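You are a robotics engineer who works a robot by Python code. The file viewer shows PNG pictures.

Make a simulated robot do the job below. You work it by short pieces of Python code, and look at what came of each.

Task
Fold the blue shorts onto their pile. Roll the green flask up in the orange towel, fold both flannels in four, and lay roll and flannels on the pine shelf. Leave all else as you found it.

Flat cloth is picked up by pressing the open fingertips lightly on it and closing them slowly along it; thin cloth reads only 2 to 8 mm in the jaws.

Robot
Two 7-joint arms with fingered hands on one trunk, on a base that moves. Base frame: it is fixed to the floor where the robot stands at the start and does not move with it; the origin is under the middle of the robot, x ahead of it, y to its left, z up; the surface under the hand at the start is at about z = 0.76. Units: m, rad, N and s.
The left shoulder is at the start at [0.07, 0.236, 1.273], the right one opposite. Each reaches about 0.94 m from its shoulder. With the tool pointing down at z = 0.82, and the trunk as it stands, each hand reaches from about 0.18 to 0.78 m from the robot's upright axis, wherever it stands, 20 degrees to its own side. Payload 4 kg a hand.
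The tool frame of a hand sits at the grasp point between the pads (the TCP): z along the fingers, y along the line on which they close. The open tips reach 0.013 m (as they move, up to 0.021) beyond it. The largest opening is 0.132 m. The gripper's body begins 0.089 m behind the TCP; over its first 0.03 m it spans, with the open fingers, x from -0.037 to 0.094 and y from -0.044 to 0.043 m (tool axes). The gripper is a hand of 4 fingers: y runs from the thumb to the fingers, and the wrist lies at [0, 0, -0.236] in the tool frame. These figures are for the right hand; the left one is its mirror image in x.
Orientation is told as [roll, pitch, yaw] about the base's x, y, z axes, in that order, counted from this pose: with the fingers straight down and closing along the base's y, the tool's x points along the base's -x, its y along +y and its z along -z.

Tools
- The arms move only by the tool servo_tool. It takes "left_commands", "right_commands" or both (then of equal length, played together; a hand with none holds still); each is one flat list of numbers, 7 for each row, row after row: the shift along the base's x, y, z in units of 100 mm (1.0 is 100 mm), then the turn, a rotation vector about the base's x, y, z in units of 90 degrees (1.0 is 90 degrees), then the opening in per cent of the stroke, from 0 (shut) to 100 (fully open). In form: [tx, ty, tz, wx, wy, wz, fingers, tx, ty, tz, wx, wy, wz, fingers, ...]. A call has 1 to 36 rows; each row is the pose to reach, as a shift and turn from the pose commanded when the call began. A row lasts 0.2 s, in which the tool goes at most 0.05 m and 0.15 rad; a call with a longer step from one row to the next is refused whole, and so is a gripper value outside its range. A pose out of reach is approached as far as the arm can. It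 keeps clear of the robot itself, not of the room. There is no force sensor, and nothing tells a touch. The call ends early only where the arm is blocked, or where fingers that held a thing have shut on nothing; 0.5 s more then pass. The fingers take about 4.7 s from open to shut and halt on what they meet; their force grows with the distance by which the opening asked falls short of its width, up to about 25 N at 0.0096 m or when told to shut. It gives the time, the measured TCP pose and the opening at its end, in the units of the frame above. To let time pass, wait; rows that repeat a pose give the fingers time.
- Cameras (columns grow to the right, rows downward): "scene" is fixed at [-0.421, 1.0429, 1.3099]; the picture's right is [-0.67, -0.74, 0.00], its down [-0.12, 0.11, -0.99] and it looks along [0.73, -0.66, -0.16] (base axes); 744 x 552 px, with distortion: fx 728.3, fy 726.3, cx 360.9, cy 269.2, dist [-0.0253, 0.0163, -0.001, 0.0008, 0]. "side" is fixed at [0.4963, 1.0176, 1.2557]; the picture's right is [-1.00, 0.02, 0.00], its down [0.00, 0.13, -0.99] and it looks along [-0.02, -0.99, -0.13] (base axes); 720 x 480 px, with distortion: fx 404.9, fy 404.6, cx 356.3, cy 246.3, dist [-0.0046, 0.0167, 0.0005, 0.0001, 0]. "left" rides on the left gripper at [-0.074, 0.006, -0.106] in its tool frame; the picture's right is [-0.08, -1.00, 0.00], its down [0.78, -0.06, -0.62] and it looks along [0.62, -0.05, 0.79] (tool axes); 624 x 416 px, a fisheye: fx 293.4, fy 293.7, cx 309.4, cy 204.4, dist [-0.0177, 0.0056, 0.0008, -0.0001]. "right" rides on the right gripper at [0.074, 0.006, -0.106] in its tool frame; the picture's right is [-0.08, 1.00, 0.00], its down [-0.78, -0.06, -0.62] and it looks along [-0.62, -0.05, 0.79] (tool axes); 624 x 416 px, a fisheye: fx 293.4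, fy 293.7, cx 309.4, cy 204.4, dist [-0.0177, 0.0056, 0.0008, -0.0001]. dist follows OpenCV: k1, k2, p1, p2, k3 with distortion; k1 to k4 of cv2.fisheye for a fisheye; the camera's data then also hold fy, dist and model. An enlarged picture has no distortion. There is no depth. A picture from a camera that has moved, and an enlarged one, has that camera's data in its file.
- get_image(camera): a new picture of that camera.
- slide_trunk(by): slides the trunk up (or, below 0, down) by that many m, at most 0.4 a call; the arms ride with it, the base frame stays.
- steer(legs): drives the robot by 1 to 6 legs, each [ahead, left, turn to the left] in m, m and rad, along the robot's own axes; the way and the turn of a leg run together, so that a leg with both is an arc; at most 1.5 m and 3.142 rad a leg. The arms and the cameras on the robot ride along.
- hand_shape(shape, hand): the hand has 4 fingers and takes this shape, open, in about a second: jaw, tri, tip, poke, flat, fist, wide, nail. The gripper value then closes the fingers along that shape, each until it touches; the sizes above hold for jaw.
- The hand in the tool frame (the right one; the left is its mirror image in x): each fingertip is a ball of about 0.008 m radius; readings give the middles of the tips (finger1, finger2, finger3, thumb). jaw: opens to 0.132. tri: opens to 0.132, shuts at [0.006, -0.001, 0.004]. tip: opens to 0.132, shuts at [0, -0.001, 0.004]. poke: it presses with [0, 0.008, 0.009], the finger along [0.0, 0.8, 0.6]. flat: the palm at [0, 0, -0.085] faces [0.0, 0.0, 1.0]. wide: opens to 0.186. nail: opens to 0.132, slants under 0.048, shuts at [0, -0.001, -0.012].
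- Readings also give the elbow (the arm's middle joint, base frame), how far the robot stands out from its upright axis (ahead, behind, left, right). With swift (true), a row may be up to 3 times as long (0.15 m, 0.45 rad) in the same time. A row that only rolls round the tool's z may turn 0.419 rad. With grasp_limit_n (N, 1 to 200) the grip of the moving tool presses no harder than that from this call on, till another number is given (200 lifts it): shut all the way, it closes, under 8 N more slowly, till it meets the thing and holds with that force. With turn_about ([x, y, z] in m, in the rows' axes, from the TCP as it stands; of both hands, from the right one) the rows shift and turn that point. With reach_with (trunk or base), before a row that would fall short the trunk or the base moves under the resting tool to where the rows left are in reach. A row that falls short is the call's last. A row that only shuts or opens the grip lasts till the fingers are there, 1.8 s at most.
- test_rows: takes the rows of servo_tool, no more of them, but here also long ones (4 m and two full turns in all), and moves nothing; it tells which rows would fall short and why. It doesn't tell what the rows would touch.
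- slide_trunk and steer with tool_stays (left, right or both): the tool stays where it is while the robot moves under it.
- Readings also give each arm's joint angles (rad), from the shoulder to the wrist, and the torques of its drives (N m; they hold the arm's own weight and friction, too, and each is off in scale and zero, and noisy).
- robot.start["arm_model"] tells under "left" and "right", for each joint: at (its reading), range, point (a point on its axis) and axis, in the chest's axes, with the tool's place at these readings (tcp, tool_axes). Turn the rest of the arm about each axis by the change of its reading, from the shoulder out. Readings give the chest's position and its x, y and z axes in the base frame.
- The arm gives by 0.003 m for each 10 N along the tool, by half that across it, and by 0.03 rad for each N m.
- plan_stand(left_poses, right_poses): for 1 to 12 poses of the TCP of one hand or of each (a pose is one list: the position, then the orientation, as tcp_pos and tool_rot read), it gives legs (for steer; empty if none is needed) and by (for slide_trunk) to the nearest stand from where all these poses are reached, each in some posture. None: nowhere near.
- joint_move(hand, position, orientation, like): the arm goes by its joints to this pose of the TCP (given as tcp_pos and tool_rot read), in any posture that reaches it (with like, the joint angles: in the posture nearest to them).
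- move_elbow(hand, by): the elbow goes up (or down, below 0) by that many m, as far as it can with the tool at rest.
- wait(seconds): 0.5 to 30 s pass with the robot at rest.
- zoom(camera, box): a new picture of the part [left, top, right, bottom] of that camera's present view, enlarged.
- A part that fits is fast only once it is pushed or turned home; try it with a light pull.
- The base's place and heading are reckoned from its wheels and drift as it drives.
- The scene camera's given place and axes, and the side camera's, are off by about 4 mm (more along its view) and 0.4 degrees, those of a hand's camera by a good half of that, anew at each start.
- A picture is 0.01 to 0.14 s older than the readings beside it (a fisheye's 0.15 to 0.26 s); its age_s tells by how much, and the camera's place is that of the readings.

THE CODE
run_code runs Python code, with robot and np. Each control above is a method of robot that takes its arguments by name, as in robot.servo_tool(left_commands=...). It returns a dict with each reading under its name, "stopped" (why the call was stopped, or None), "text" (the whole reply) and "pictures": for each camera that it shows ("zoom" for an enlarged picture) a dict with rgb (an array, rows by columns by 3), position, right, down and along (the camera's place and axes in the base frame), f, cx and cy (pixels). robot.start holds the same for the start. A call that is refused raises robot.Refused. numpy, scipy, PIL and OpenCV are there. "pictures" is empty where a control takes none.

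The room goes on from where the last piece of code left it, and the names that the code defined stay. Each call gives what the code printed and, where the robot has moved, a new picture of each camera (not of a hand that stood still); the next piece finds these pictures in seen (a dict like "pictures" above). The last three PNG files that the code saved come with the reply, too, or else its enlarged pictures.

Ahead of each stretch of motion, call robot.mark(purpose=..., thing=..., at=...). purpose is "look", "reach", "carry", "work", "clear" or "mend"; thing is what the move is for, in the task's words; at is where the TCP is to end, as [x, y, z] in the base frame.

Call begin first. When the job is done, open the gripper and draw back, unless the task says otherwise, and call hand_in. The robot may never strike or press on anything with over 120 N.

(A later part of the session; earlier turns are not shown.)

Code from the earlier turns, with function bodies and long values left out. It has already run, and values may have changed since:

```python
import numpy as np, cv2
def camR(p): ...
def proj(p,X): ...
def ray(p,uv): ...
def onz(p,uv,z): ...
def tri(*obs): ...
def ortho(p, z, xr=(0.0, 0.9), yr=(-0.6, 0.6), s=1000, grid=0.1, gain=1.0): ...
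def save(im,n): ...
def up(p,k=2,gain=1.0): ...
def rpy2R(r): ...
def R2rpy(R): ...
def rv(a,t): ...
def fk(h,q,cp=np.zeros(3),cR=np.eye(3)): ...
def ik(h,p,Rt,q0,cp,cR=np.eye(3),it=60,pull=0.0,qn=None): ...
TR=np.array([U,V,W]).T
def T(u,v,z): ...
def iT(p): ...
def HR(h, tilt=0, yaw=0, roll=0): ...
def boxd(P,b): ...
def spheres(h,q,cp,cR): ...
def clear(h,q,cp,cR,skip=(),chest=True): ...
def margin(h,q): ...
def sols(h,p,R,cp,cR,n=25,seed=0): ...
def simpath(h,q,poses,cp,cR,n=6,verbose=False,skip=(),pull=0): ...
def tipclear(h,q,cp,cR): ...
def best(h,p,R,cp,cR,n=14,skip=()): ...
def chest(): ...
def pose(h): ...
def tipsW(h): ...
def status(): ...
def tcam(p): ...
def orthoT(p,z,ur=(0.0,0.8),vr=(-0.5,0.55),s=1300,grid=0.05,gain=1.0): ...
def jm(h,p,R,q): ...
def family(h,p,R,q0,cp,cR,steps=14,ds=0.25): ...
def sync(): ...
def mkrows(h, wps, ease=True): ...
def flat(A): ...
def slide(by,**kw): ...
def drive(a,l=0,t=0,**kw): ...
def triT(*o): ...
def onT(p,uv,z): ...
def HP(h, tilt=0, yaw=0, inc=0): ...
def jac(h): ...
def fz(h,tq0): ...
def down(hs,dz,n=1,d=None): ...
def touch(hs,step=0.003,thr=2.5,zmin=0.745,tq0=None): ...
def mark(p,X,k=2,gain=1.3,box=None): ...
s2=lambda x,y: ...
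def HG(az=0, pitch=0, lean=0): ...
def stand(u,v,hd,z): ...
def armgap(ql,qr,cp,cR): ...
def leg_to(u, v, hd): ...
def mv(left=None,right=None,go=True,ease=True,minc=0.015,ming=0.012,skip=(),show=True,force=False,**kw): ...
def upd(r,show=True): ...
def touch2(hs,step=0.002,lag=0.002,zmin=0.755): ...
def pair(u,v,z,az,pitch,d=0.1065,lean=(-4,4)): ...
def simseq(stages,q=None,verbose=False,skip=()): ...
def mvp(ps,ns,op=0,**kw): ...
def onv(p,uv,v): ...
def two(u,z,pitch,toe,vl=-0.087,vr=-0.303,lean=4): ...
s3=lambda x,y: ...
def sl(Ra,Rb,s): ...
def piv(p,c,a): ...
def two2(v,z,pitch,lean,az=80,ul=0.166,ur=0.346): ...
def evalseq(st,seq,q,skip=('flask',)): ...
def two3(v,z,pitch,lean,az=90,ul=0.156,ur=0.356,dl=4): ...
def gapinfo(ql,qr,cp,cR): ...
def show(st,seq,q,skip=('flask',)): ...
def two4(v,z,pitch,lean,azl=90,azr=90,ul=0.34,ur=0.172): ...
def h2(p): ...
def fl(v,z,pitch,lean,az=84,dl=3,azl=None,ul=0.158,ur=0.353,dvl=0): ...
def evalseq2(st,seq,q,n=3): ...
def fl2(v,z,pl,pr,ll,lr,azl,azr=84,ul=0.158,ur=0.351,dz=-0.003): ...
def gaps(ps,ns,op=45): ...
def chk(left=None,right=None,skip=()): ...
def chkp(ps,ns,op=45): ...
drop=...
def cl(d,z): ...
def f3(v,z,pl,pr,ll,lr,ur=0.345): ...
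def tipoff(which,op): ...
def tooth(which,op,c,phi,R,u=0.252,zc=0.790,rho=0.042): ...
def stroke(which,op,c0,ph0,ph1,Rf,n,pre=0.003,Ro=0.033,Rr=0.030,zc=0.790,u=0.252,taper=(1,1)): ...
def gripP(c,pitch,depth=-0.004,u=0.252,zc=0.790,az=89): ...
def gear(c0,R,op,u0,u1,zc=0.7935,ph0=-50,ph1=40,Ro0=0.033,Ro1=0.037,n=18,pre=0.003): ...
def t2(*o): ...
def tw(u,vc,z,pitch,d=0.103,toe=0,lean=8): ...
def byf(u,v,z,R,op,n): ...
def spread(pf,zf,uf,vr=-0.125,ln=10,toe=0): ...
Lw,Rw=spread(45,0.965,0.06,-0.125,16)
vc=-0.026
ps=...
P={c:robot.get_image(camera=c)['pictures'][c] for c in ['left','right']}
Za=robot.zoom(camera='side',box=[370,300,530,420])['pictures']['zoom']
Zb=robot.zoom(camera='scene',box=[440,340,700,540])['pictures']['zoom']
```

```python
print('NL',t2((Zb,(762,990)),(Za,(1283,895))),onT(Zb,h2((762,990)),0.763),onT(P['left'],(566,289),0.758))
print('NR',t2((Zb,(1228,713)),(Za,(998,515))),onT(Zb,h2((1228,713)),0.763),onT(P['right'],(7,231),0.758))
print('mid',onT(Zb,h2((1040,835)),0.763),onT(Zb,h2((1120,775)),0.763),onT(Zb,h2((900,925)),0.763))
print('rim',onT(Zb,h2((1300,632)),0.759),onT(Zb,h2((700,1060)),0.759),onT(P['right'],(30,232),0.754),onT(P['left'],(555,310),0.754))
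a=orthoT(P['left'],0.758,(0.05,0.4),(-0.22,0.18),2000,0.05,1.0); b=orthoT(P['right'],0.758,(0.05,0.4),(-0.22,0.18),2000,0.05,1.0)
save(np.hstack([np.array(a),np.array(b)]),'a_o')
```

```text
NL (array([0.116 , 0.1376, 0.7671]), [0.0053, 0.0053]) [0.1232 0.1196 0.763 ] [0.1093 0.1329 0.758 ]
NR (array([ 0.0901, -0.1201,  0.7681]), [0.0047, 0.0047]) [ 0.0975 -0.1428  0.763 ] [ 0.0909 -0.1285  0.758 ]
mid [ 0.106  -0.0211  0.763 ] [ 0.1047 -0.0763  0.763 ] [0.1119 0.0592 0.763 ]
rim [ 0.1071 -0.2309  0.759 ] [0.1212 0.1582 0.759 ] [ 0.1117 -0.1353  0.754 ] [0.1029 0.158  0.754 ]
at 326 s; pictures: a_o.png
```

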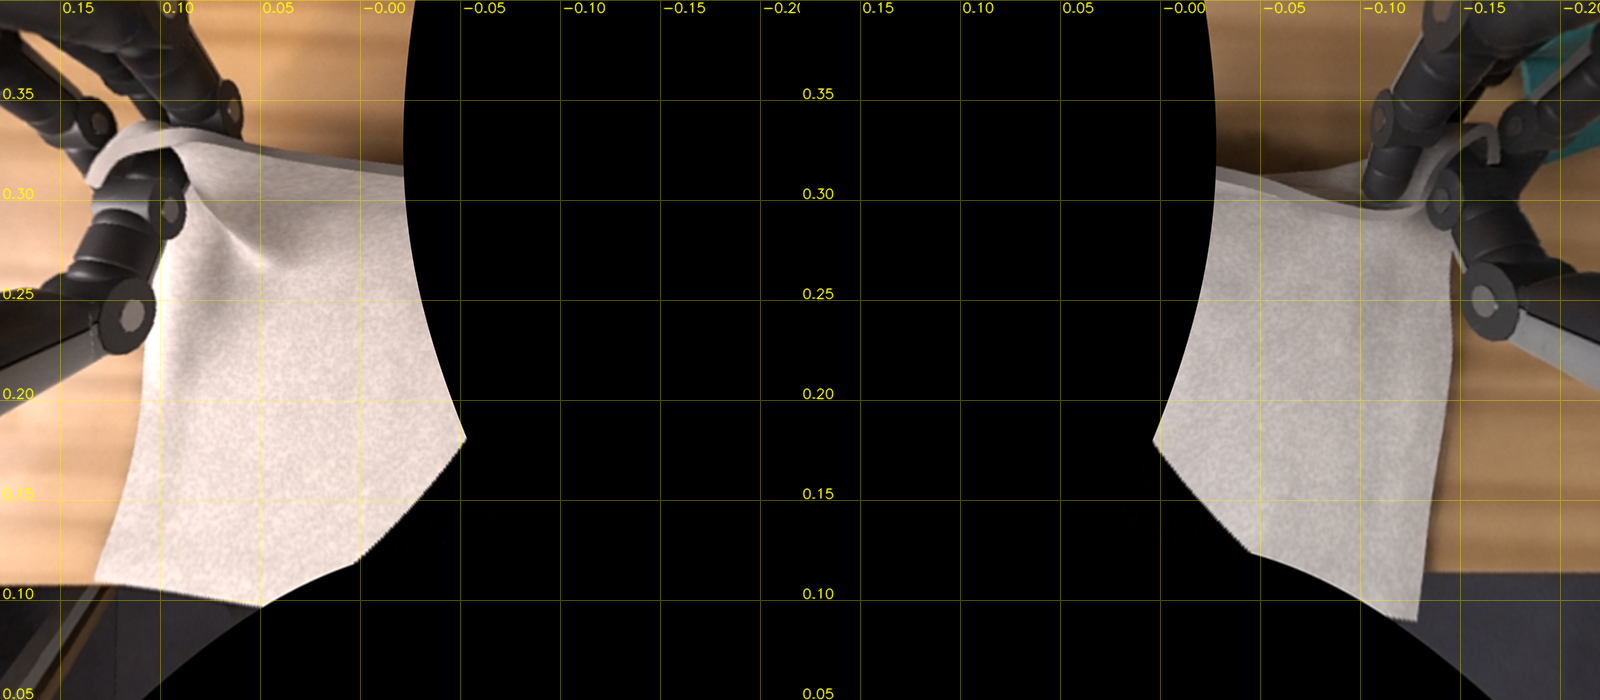

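```python
def tw2(u,vc,z,pitch,d=0.098,sk=0,lean=10):
    # sk: skew (deg), left hand farther when >0
    s=np.radians(sk); o=np.array([d*np.sin(s),d*np.cos(s),0]); c=np.array([u,vc,z])
    return {'left':(T(*(c+o)),HG(-sk,pitch,-lean)),'right':(T(*(c-o)),HG(-sk,pitch,lean))}
ps=[tw2(0.285,-0.022,0.842,21,sk=1,lean=12),tw2(0.245,-0.016,0.866,28,sk=2.5,lean=12),tw2(0.195,-0.009,0.858,37,sk=4.5,lean=11),tw2(0.153,-0.003,0.824,46,sk=6,lean=10),tw2(0.133,0.0,0.791,51,sk=6.5,lean=9)]
robot.mark(purpose='work',thing='white flannel',at=list(map(float,ps[-1]['left'][0])))
mvp(ps,[4,4,4,4,5])
P={c:robot.get_image(camera=c)['pictures'][c] for c in ['left','right']}
Za=robot.zoom(camera='side',box=[420,320,560,430])['pictures']['zoom']
Zb=robot.zoom(camera='scene',box=[480,370,700,540])['pictures']['zoom']
save(up(Za,2,1.0),'a_side'); save(up(Zb,2,1.2),'a_scene')
a=orthoT(P['left'],0.762,(0.05,0.32),(-0.2,0.18),2000,0.05,1.0); b=orthoT(P['right'],0.762,(0.05,0.32),(-0.2,0.18),2000,0.05,1.0)
save(np.hstack([np.array(a),np.array(b)]),'a_o')
```

```text
left rows 21 maxstep 0.015 0.044 sim [-0.29  0.05 -0.11  1.64 -0.19 -0.45  0.09] (0.072, 'table', 'palm') 0.31 0.0
right rows 21 maxstep 0.016 0.045 sim [ 0.66  0.42 -1.98  1.54  0.86 -1.01  1.25] (0.085, 'table', 'palm') 0.59 0.0
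armgap 0.032
t 331.0 base [-0.3677, -0.0762, 0.089] chest(T) [-0.368 -0.043  1.39 ]
left T [0.1443 0.0981 0.7904] open 0.0 q [-0.29  0.04 -0.1   1.64 -0.19 -0.45  0.08] (0.073, 'table', 'palm') tq [7.45, -0.13, 0.53, 6.07, 0.52, 0.94, 0.0]
right T [ 0.1214 -0.0965  0.7912] open 0.0 q [ 0.68  0.42 -2.    1.54  0.84 -1.03  1.29] (0.087, 'table', 'palm') tq [9.9, 2.4, 4.35, 2.91, 1.39, -0.47, -0.1]
at 331 s; pictures: scene, right, left, side, a_side.png, a_scene.png, a_o.png
```

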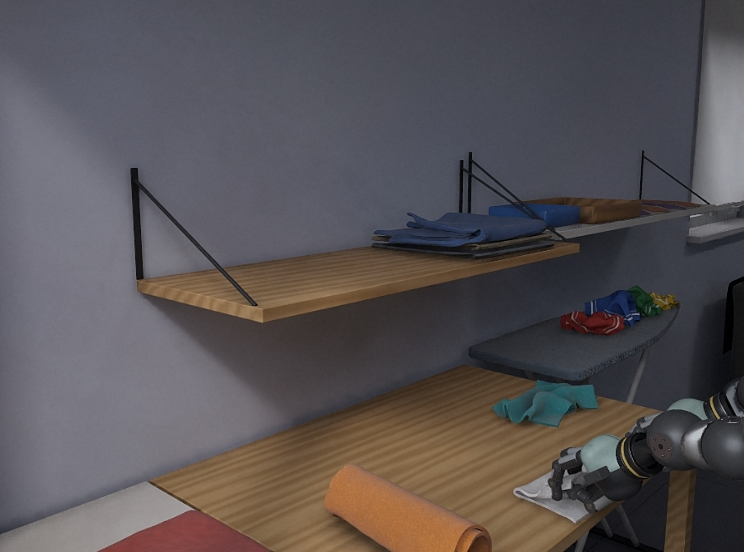

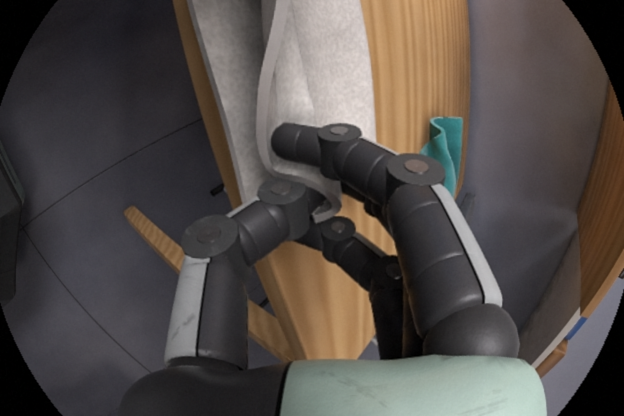

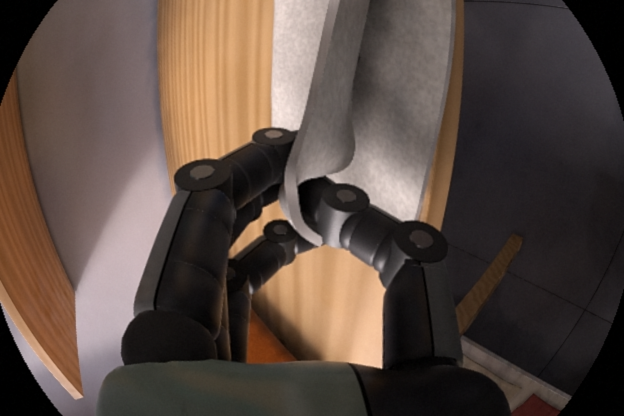

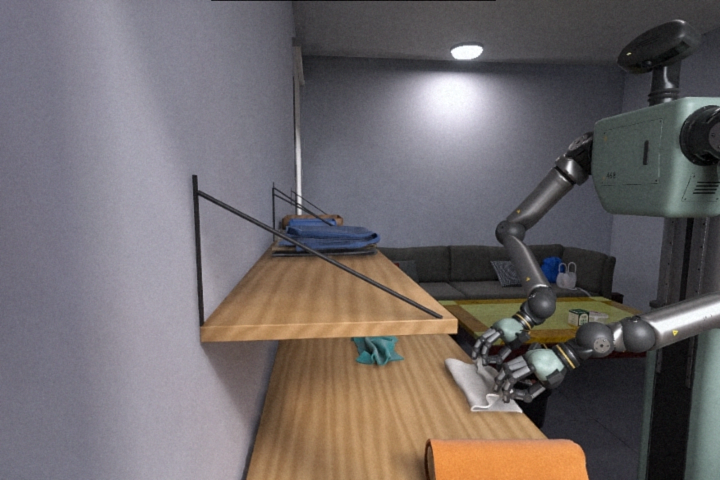

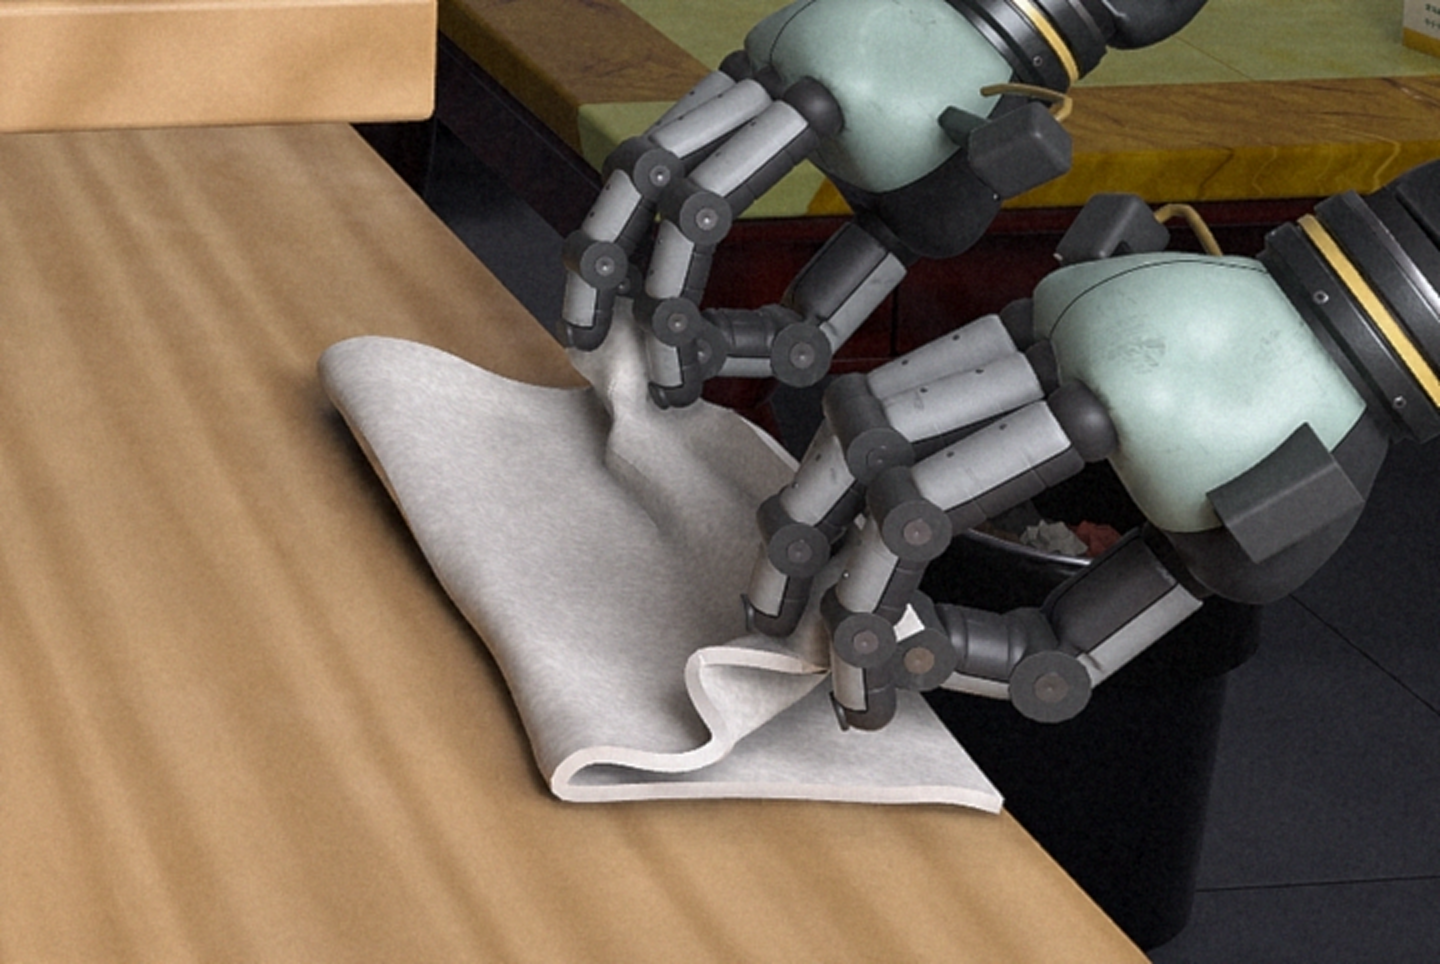

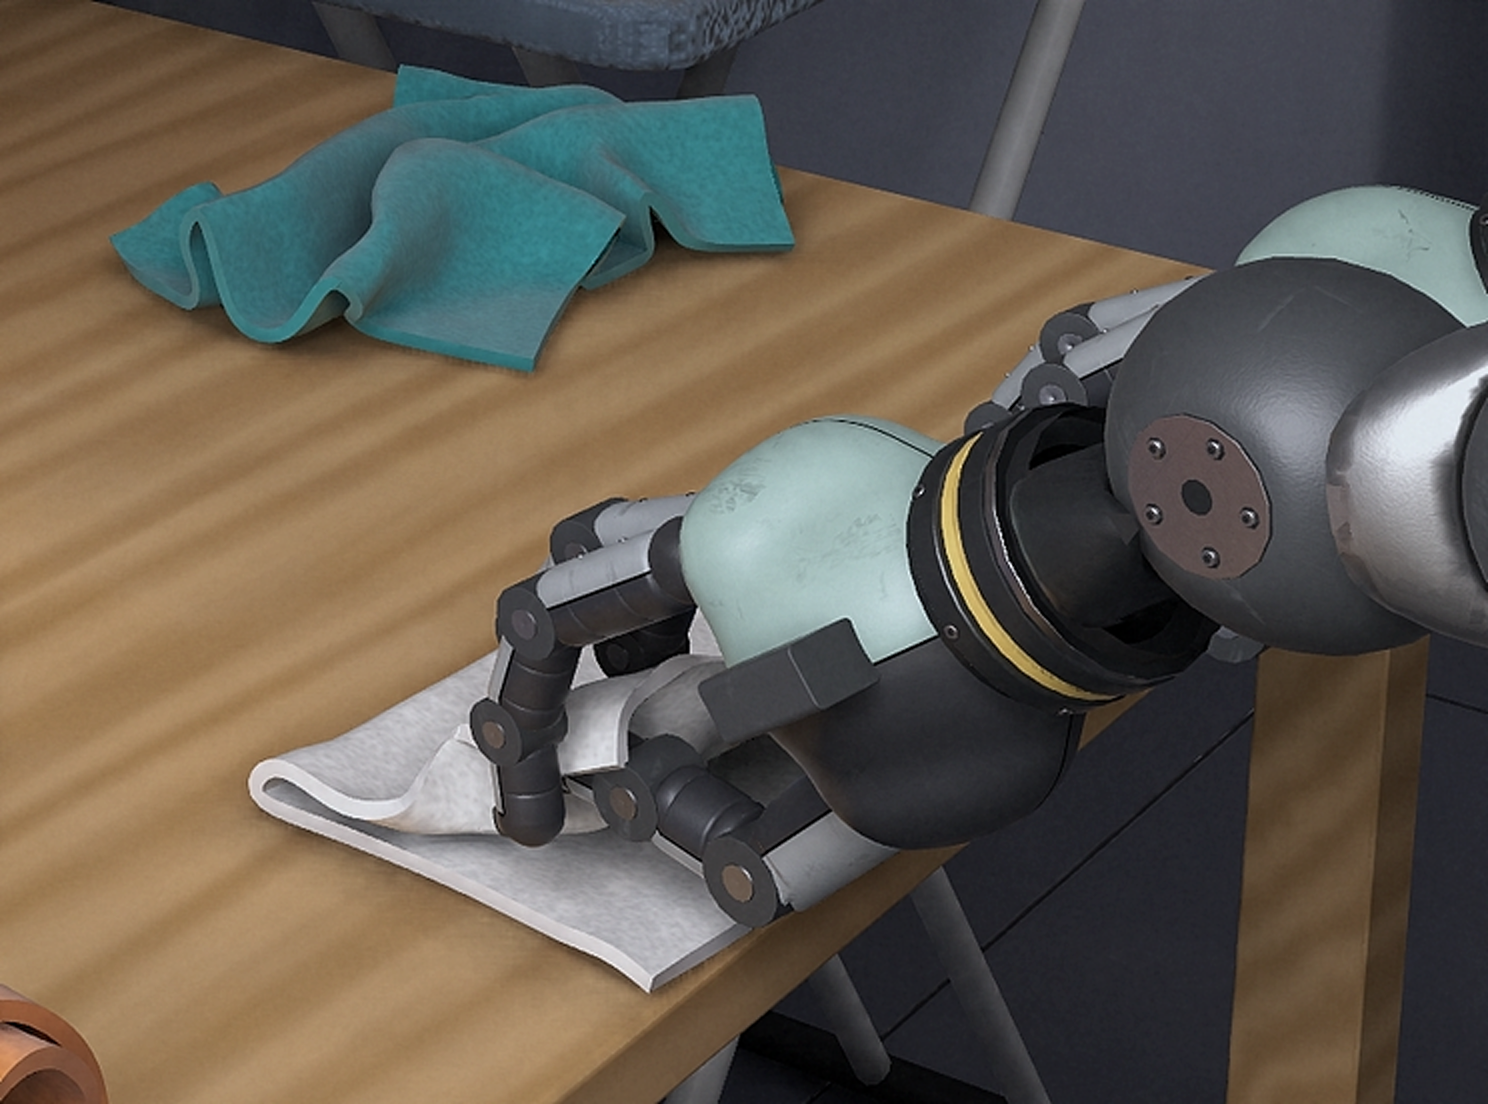

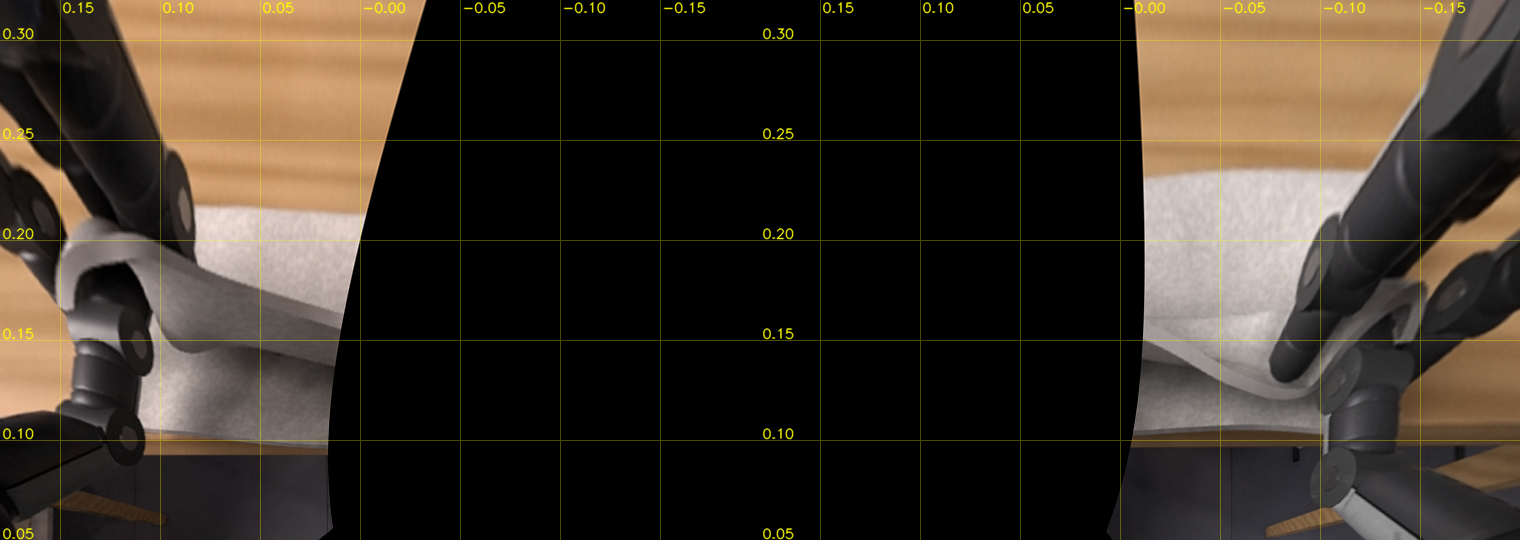

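```python
robot.mark(purpose='clear',thing='white flannel',at=list(map(float,T(0.06,0.11,0.80))))
ps=[tw2(0.131,0.0,0.789,52,d=0.099,sk=6,lean=9),tw2(0.120,0.0,0.787,54,d=0.102,sk=5,lean=9),tw2(0.09,0.0,0.781,55,d=0.108,sk=4,lean=9),tw2(0.05,0.0,0.795,52,d=0.118,sk=2,lean=10)]
mvp(ps,[3,4,4,4],op=[10,24,28,32])
P={c:robot.get_image(camera=c)['pictures'][c] for c in ['left','right']}
Za=robot.zoom(camera='side',box=[420,320,560,430])['pictures']['zoom']
Zb=robot.zoom(camera='scene',box=[480,370,700,540])['pictures']['zoom']
save(up(Za,2,1.0),'a_side'); save(up(Zb,2,1.2),'a_scene')
```

```text
left rows 15 maxstep 0.016 0.020 sim [-0.55  0.04 -0.07  1.81 -0.15 -0.34  0.08] (0.071, 'table', 'palm') 0.43 0.0
right rows 15 maxstep 0.013 0.025 sim [ 0.67  0.46 -2.23  1.66  1.18 -0.96  1.09] (0.084, 'table', 'palm') 0.28 0.0
armgap 0.033
t 335.0 base [-0.3677, -0.0762, 0.089] chest(T) [-0.369 -0.043  1.39 ]
left T [0.0544 0.1177 0.7941] open 0.04 q [-0.55  0.04 -0.08  1.81 -0.15 -0.34  0.08] (0.108, 'chest', 'upper') tq [-0.17, -0.91, -0.57, 5.7, 0.06, 1.01, -0.02]
right T [ 0.046  -0.1185  0.7955] open 0.04 q [ 0.6   0.5  -2.13  1.67  1.17 -0.91  1.02] (0.143, 'table', 'palm') tq [7.94, 1.94, 3.42, 3.92, 1.12, 0.79, 0.0]
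at 335 s; pictures: scene, right, left, side, a_side.png, a_scene.png
```

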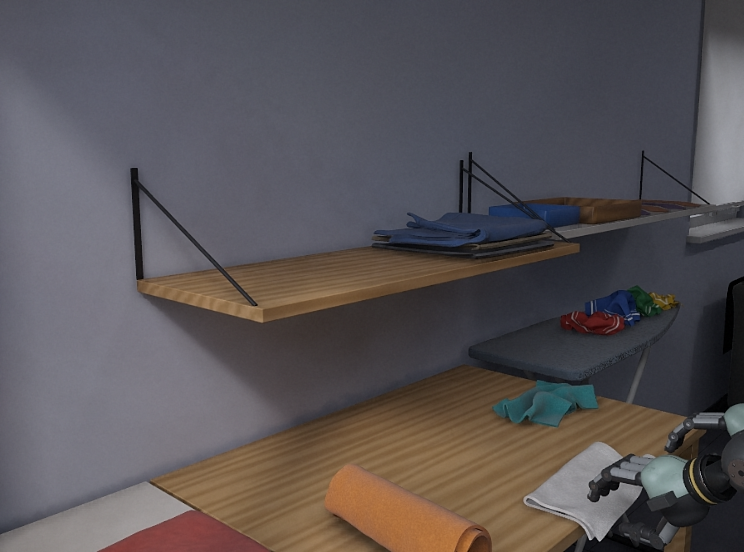

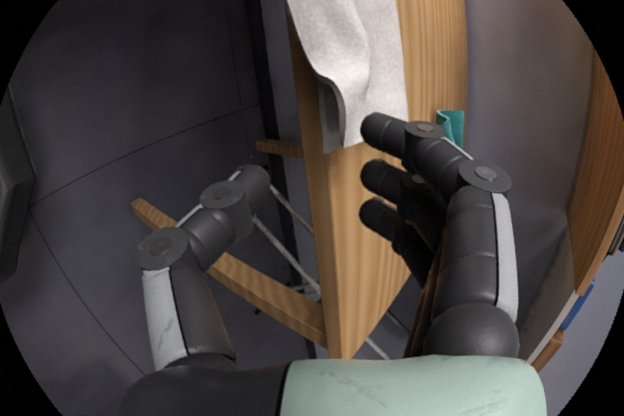

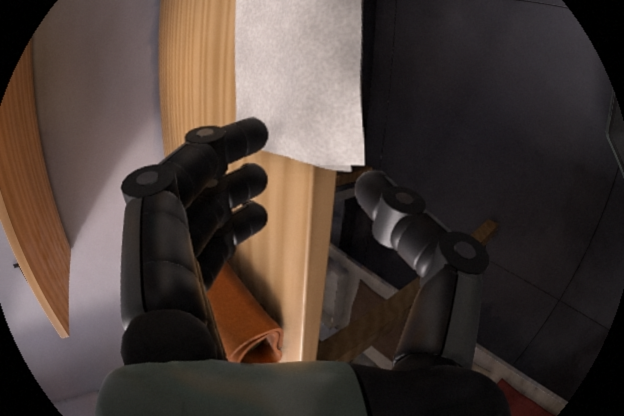

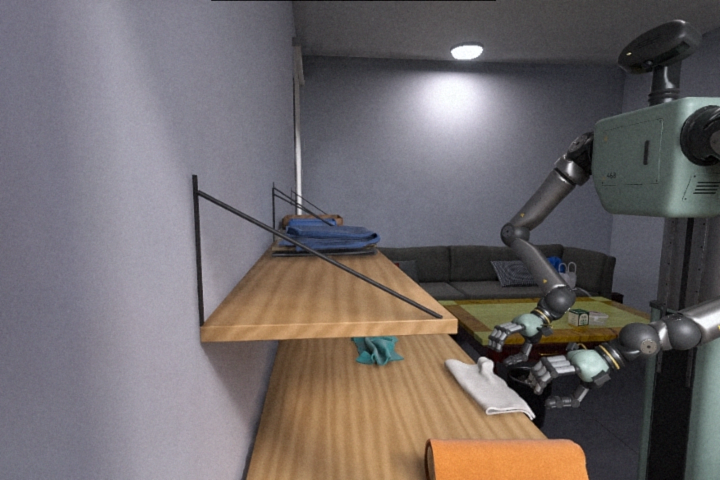

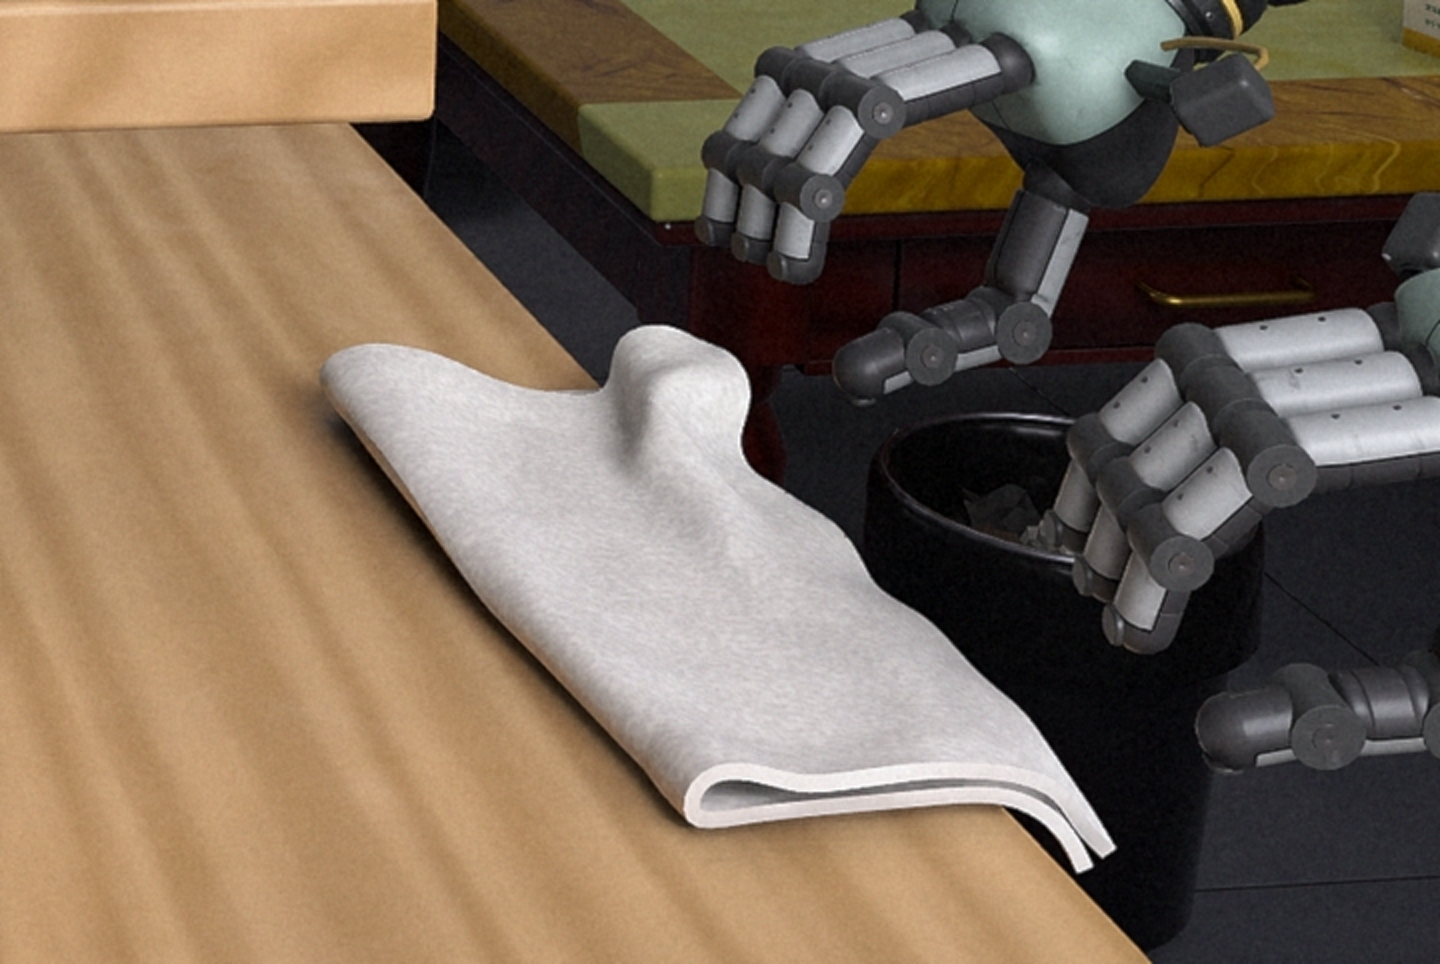

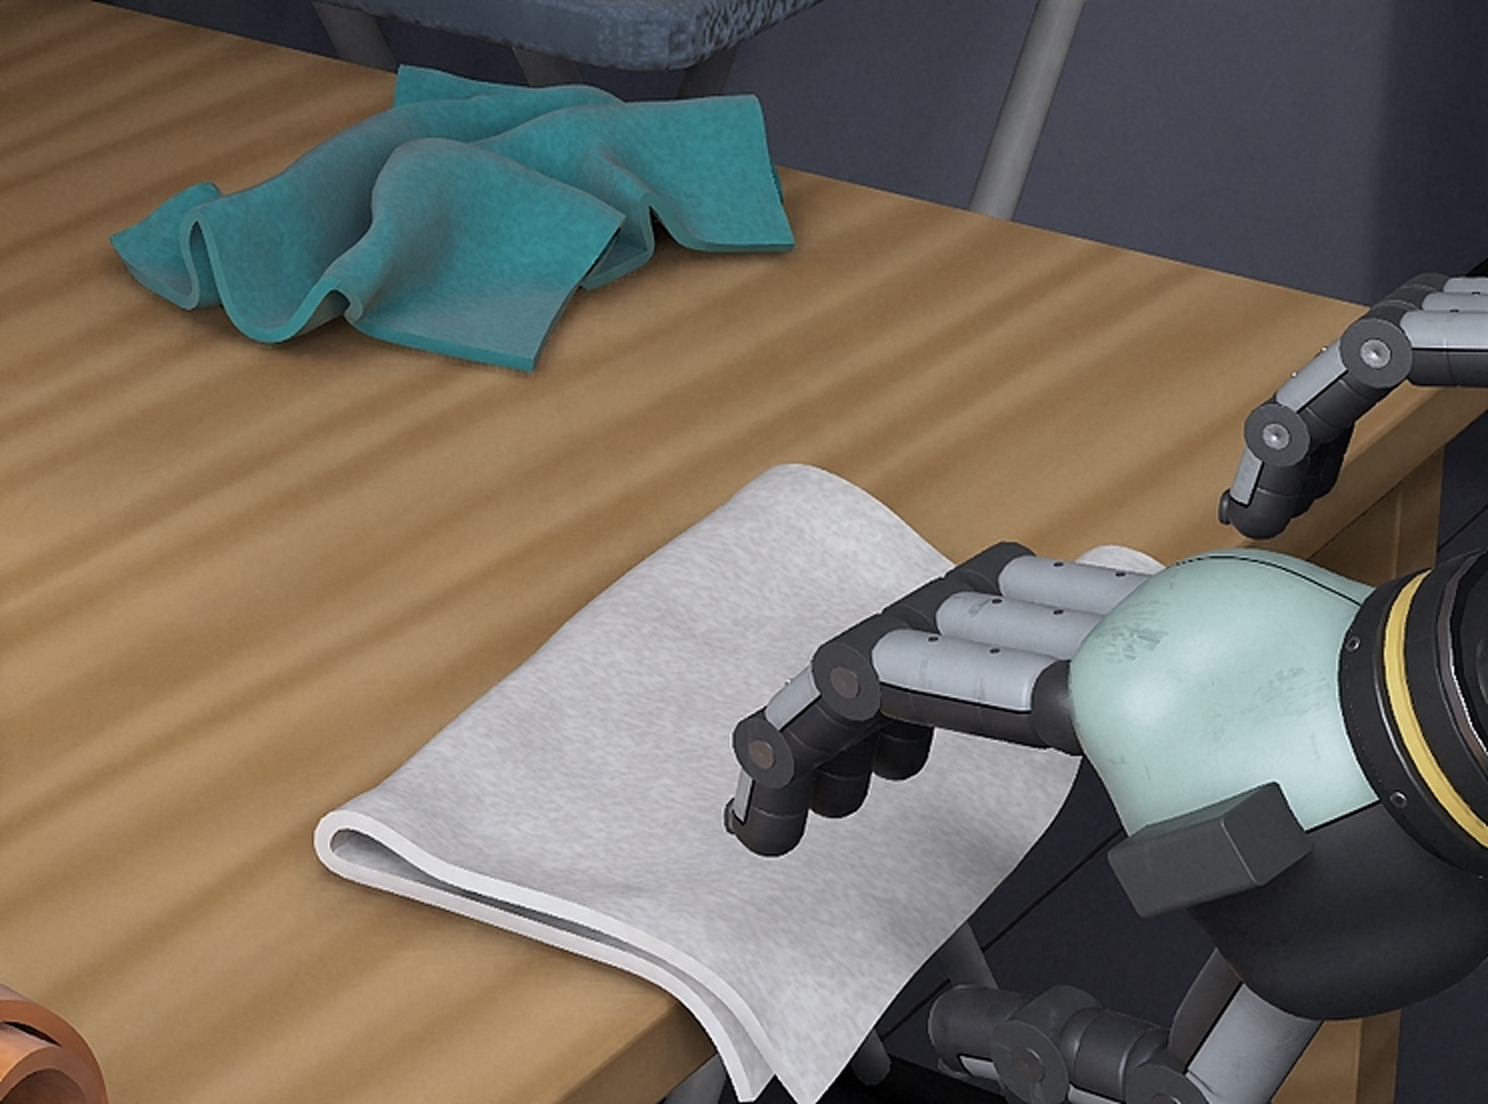

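```python
Zc=robot.zoom(camera='right',box=[260,0,440,180])['pictures']['zoom']
save(up(Zc,2,1.1),'a_right')
a=orthoT(P['left'],0.760,(0.03,0.32),(-0.2,0.2),2000,0.05,1.0); b=orthoT(P['right'],0.760,(0.03,0.32),(-0.2,0.2),2000,0.05,1.0)
save(np.hstack([np.array(a),np.array(b)]),'a_o')
print('spineL',t2((Za,(688,800)),(Zb,(316,845))),onT(Zb,h2((345,882)),0.759),onT(Za,h2((705,827)),0.759))
print('spineR',t2((Za,(370,345)),(Zb,(795,465))))
print('cornerL top',t2((Za,(1115,850)),(Zb,(812,1102))),'bot',t2((Za,(1085,868)),(Zb,(745,1100))))
print('curl top',t2((Za,(660,326)),(Zb,(1110,546))))
```

```text
spineL (array([0.1976, 0.1399, 0.7718]), [0.0038, 0.0038]) [0.1986 0.1216 0.759 ] [0.1914 0.1389 0.759 ]
spineR (array([ 0.1971, -0.1144,  0.7896]), [0.0046, 0.0046])
cornerL top (array([0.0755, 0.1317, 0.7479]), [0.0053, 0.0053]) bot (array([0.0878, 0.139 , 0.7472]), [0.0048, 0.0048])
curl top (array([ 0.104 , -0.101 ,  0.7978]), [0.0046, 0.0046])
at 335 s; pictures: a_right.png, a_o.png
```

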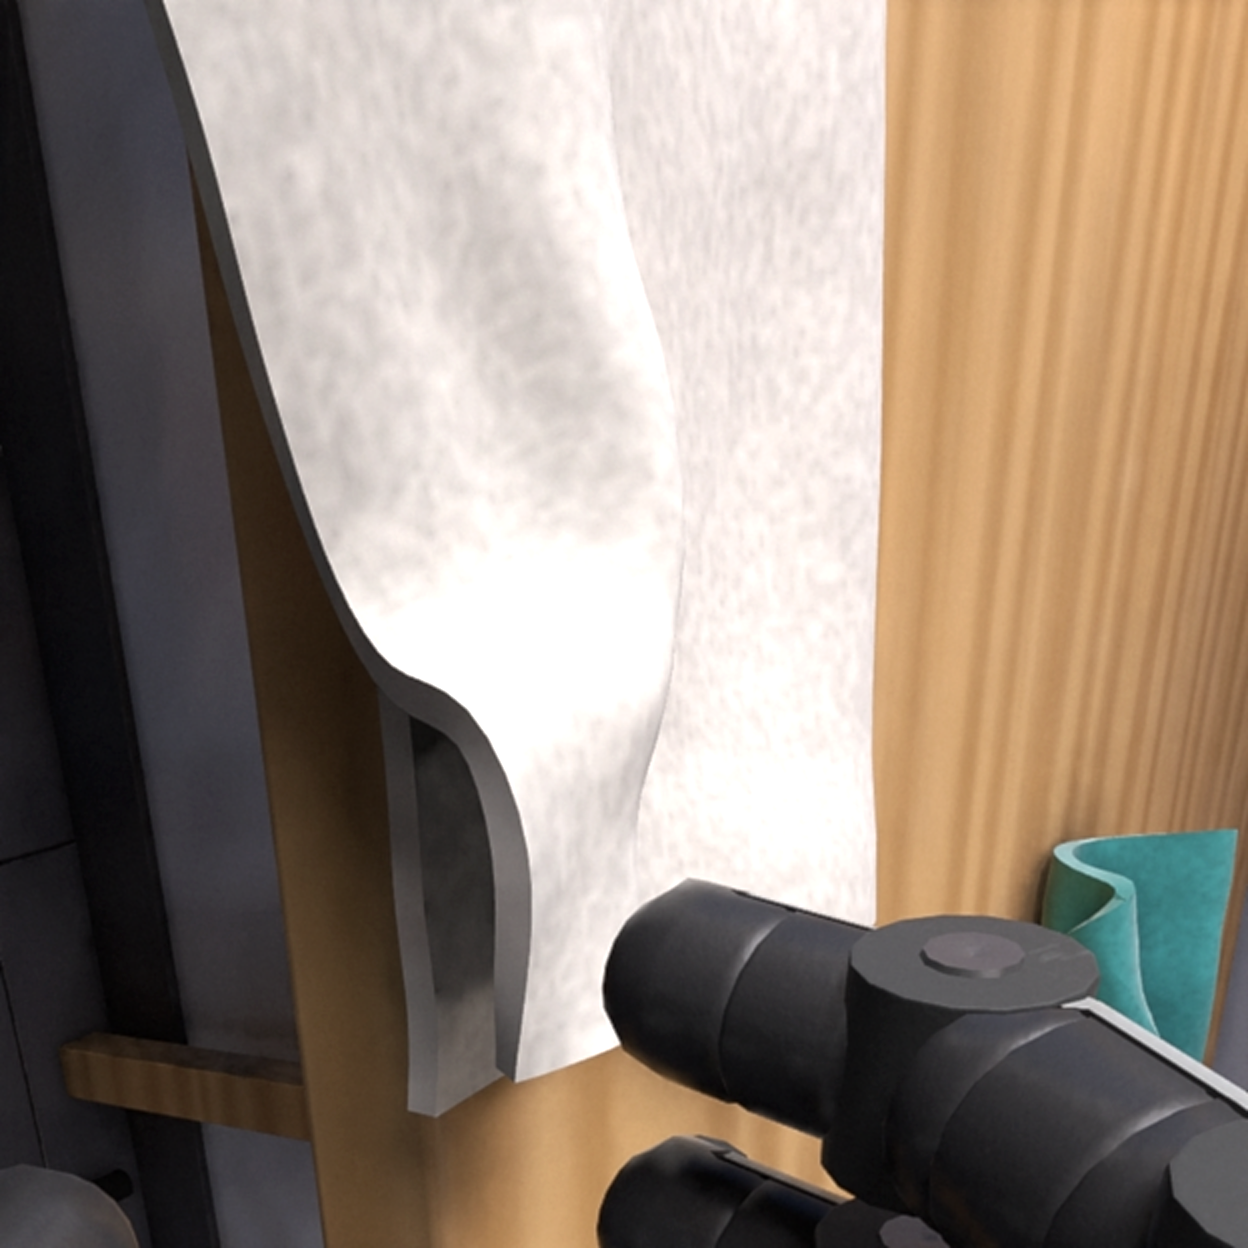

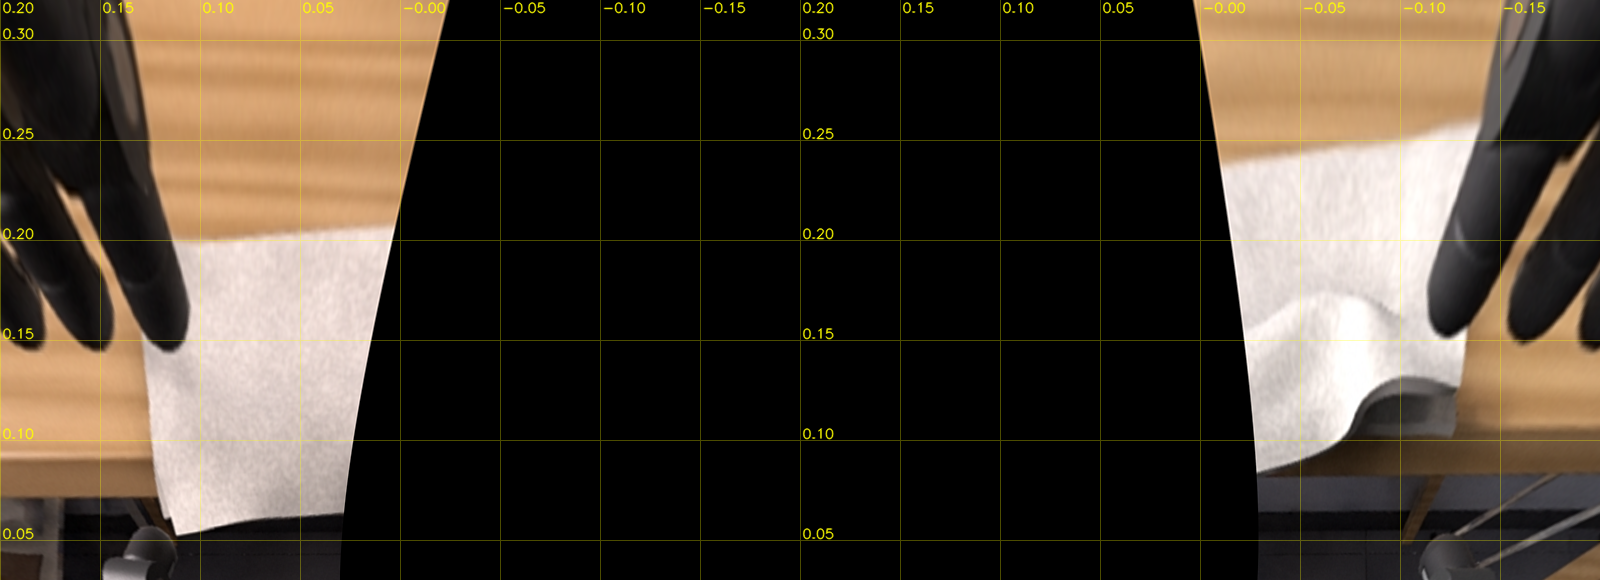

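```python
robot.mark(purpose='reach',thing='white flannel',at=list(map(float,T(0.165,0.003,0.772))))
Lw=[(T(0.06,0.105,0.85),HG(-20,40,-8),40,5),(T(0.125,0.045,0.865),HG(-58,16,-3),46,7),(T(0.165,0.003,0.825),HG(-85,2,0),46,7)]
Rw=[(T(0.05,-0.15,0.85),HG(0,48,10),34,5),(T(0.09,-0.22,0.90),HG(0,42,10),36,8)]
print(chk(left=Lw+[(T(0.165,0.003,0.772),None,46,4)],right=Rw))
r=mv(left=Lw,right=Rw)
P={c:robot.get_image(camera=c)['pictures'][c] for c in ['left','right']}
a=mark(P['left'],drop('left',0.762)@TR.T+T(0,0,0),2,1.0) if False else up(P['left'],2,1.0)
save(a,'a_left')
save(orthoT(P['left'],0.762,(0.03,0.32),(-0.2,0.2),2500,0.05,1.0),'a_o')
```

```text
([], (0.084, 'table', 'palm'), 0.08)
left rows 19 maxstep 0.016 0.120 sim [ 0.82  0.14 -1.    1.   -1.39 -0.8   0.62] (0.11, 'chest', 'upper') 0.0 0.0
right rows 19 maxstep 0.017 0.020 sim [ 0.92  1.02 -1.96  2.14  0.3  -0.92  1.51] (0.144, 'table', 'palm') 0.32 0.0
t 339.4 base [-0.3677, -0.0762, 0.089] chest(T) [-0.366 -0.045  1.39 ]
left T [0.1655 0.0025 0.8241] open 0.0591 q [ 0.93  0.18 -1.24  1.04 -1.34 -0.6   0.75] (0.137, 'table', 'palm') tq [30.39, -2.76, 4.19, 2.81, 0.16, 0.13, 0.02]
right T [ 0.0903 -0.221   0.9   ] open 0.0446 q [ 0.91  1.02 -1.97  2.14  0.35 -0.93  1.47] (0.156, 'chest', 'wrist') tq [8.87, 5.62, 5.25, 3.58, 1.22, 0.31, -0.03]
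at 339 s; pictures: scene, right, left, side, a_left.png, a_o.png
```

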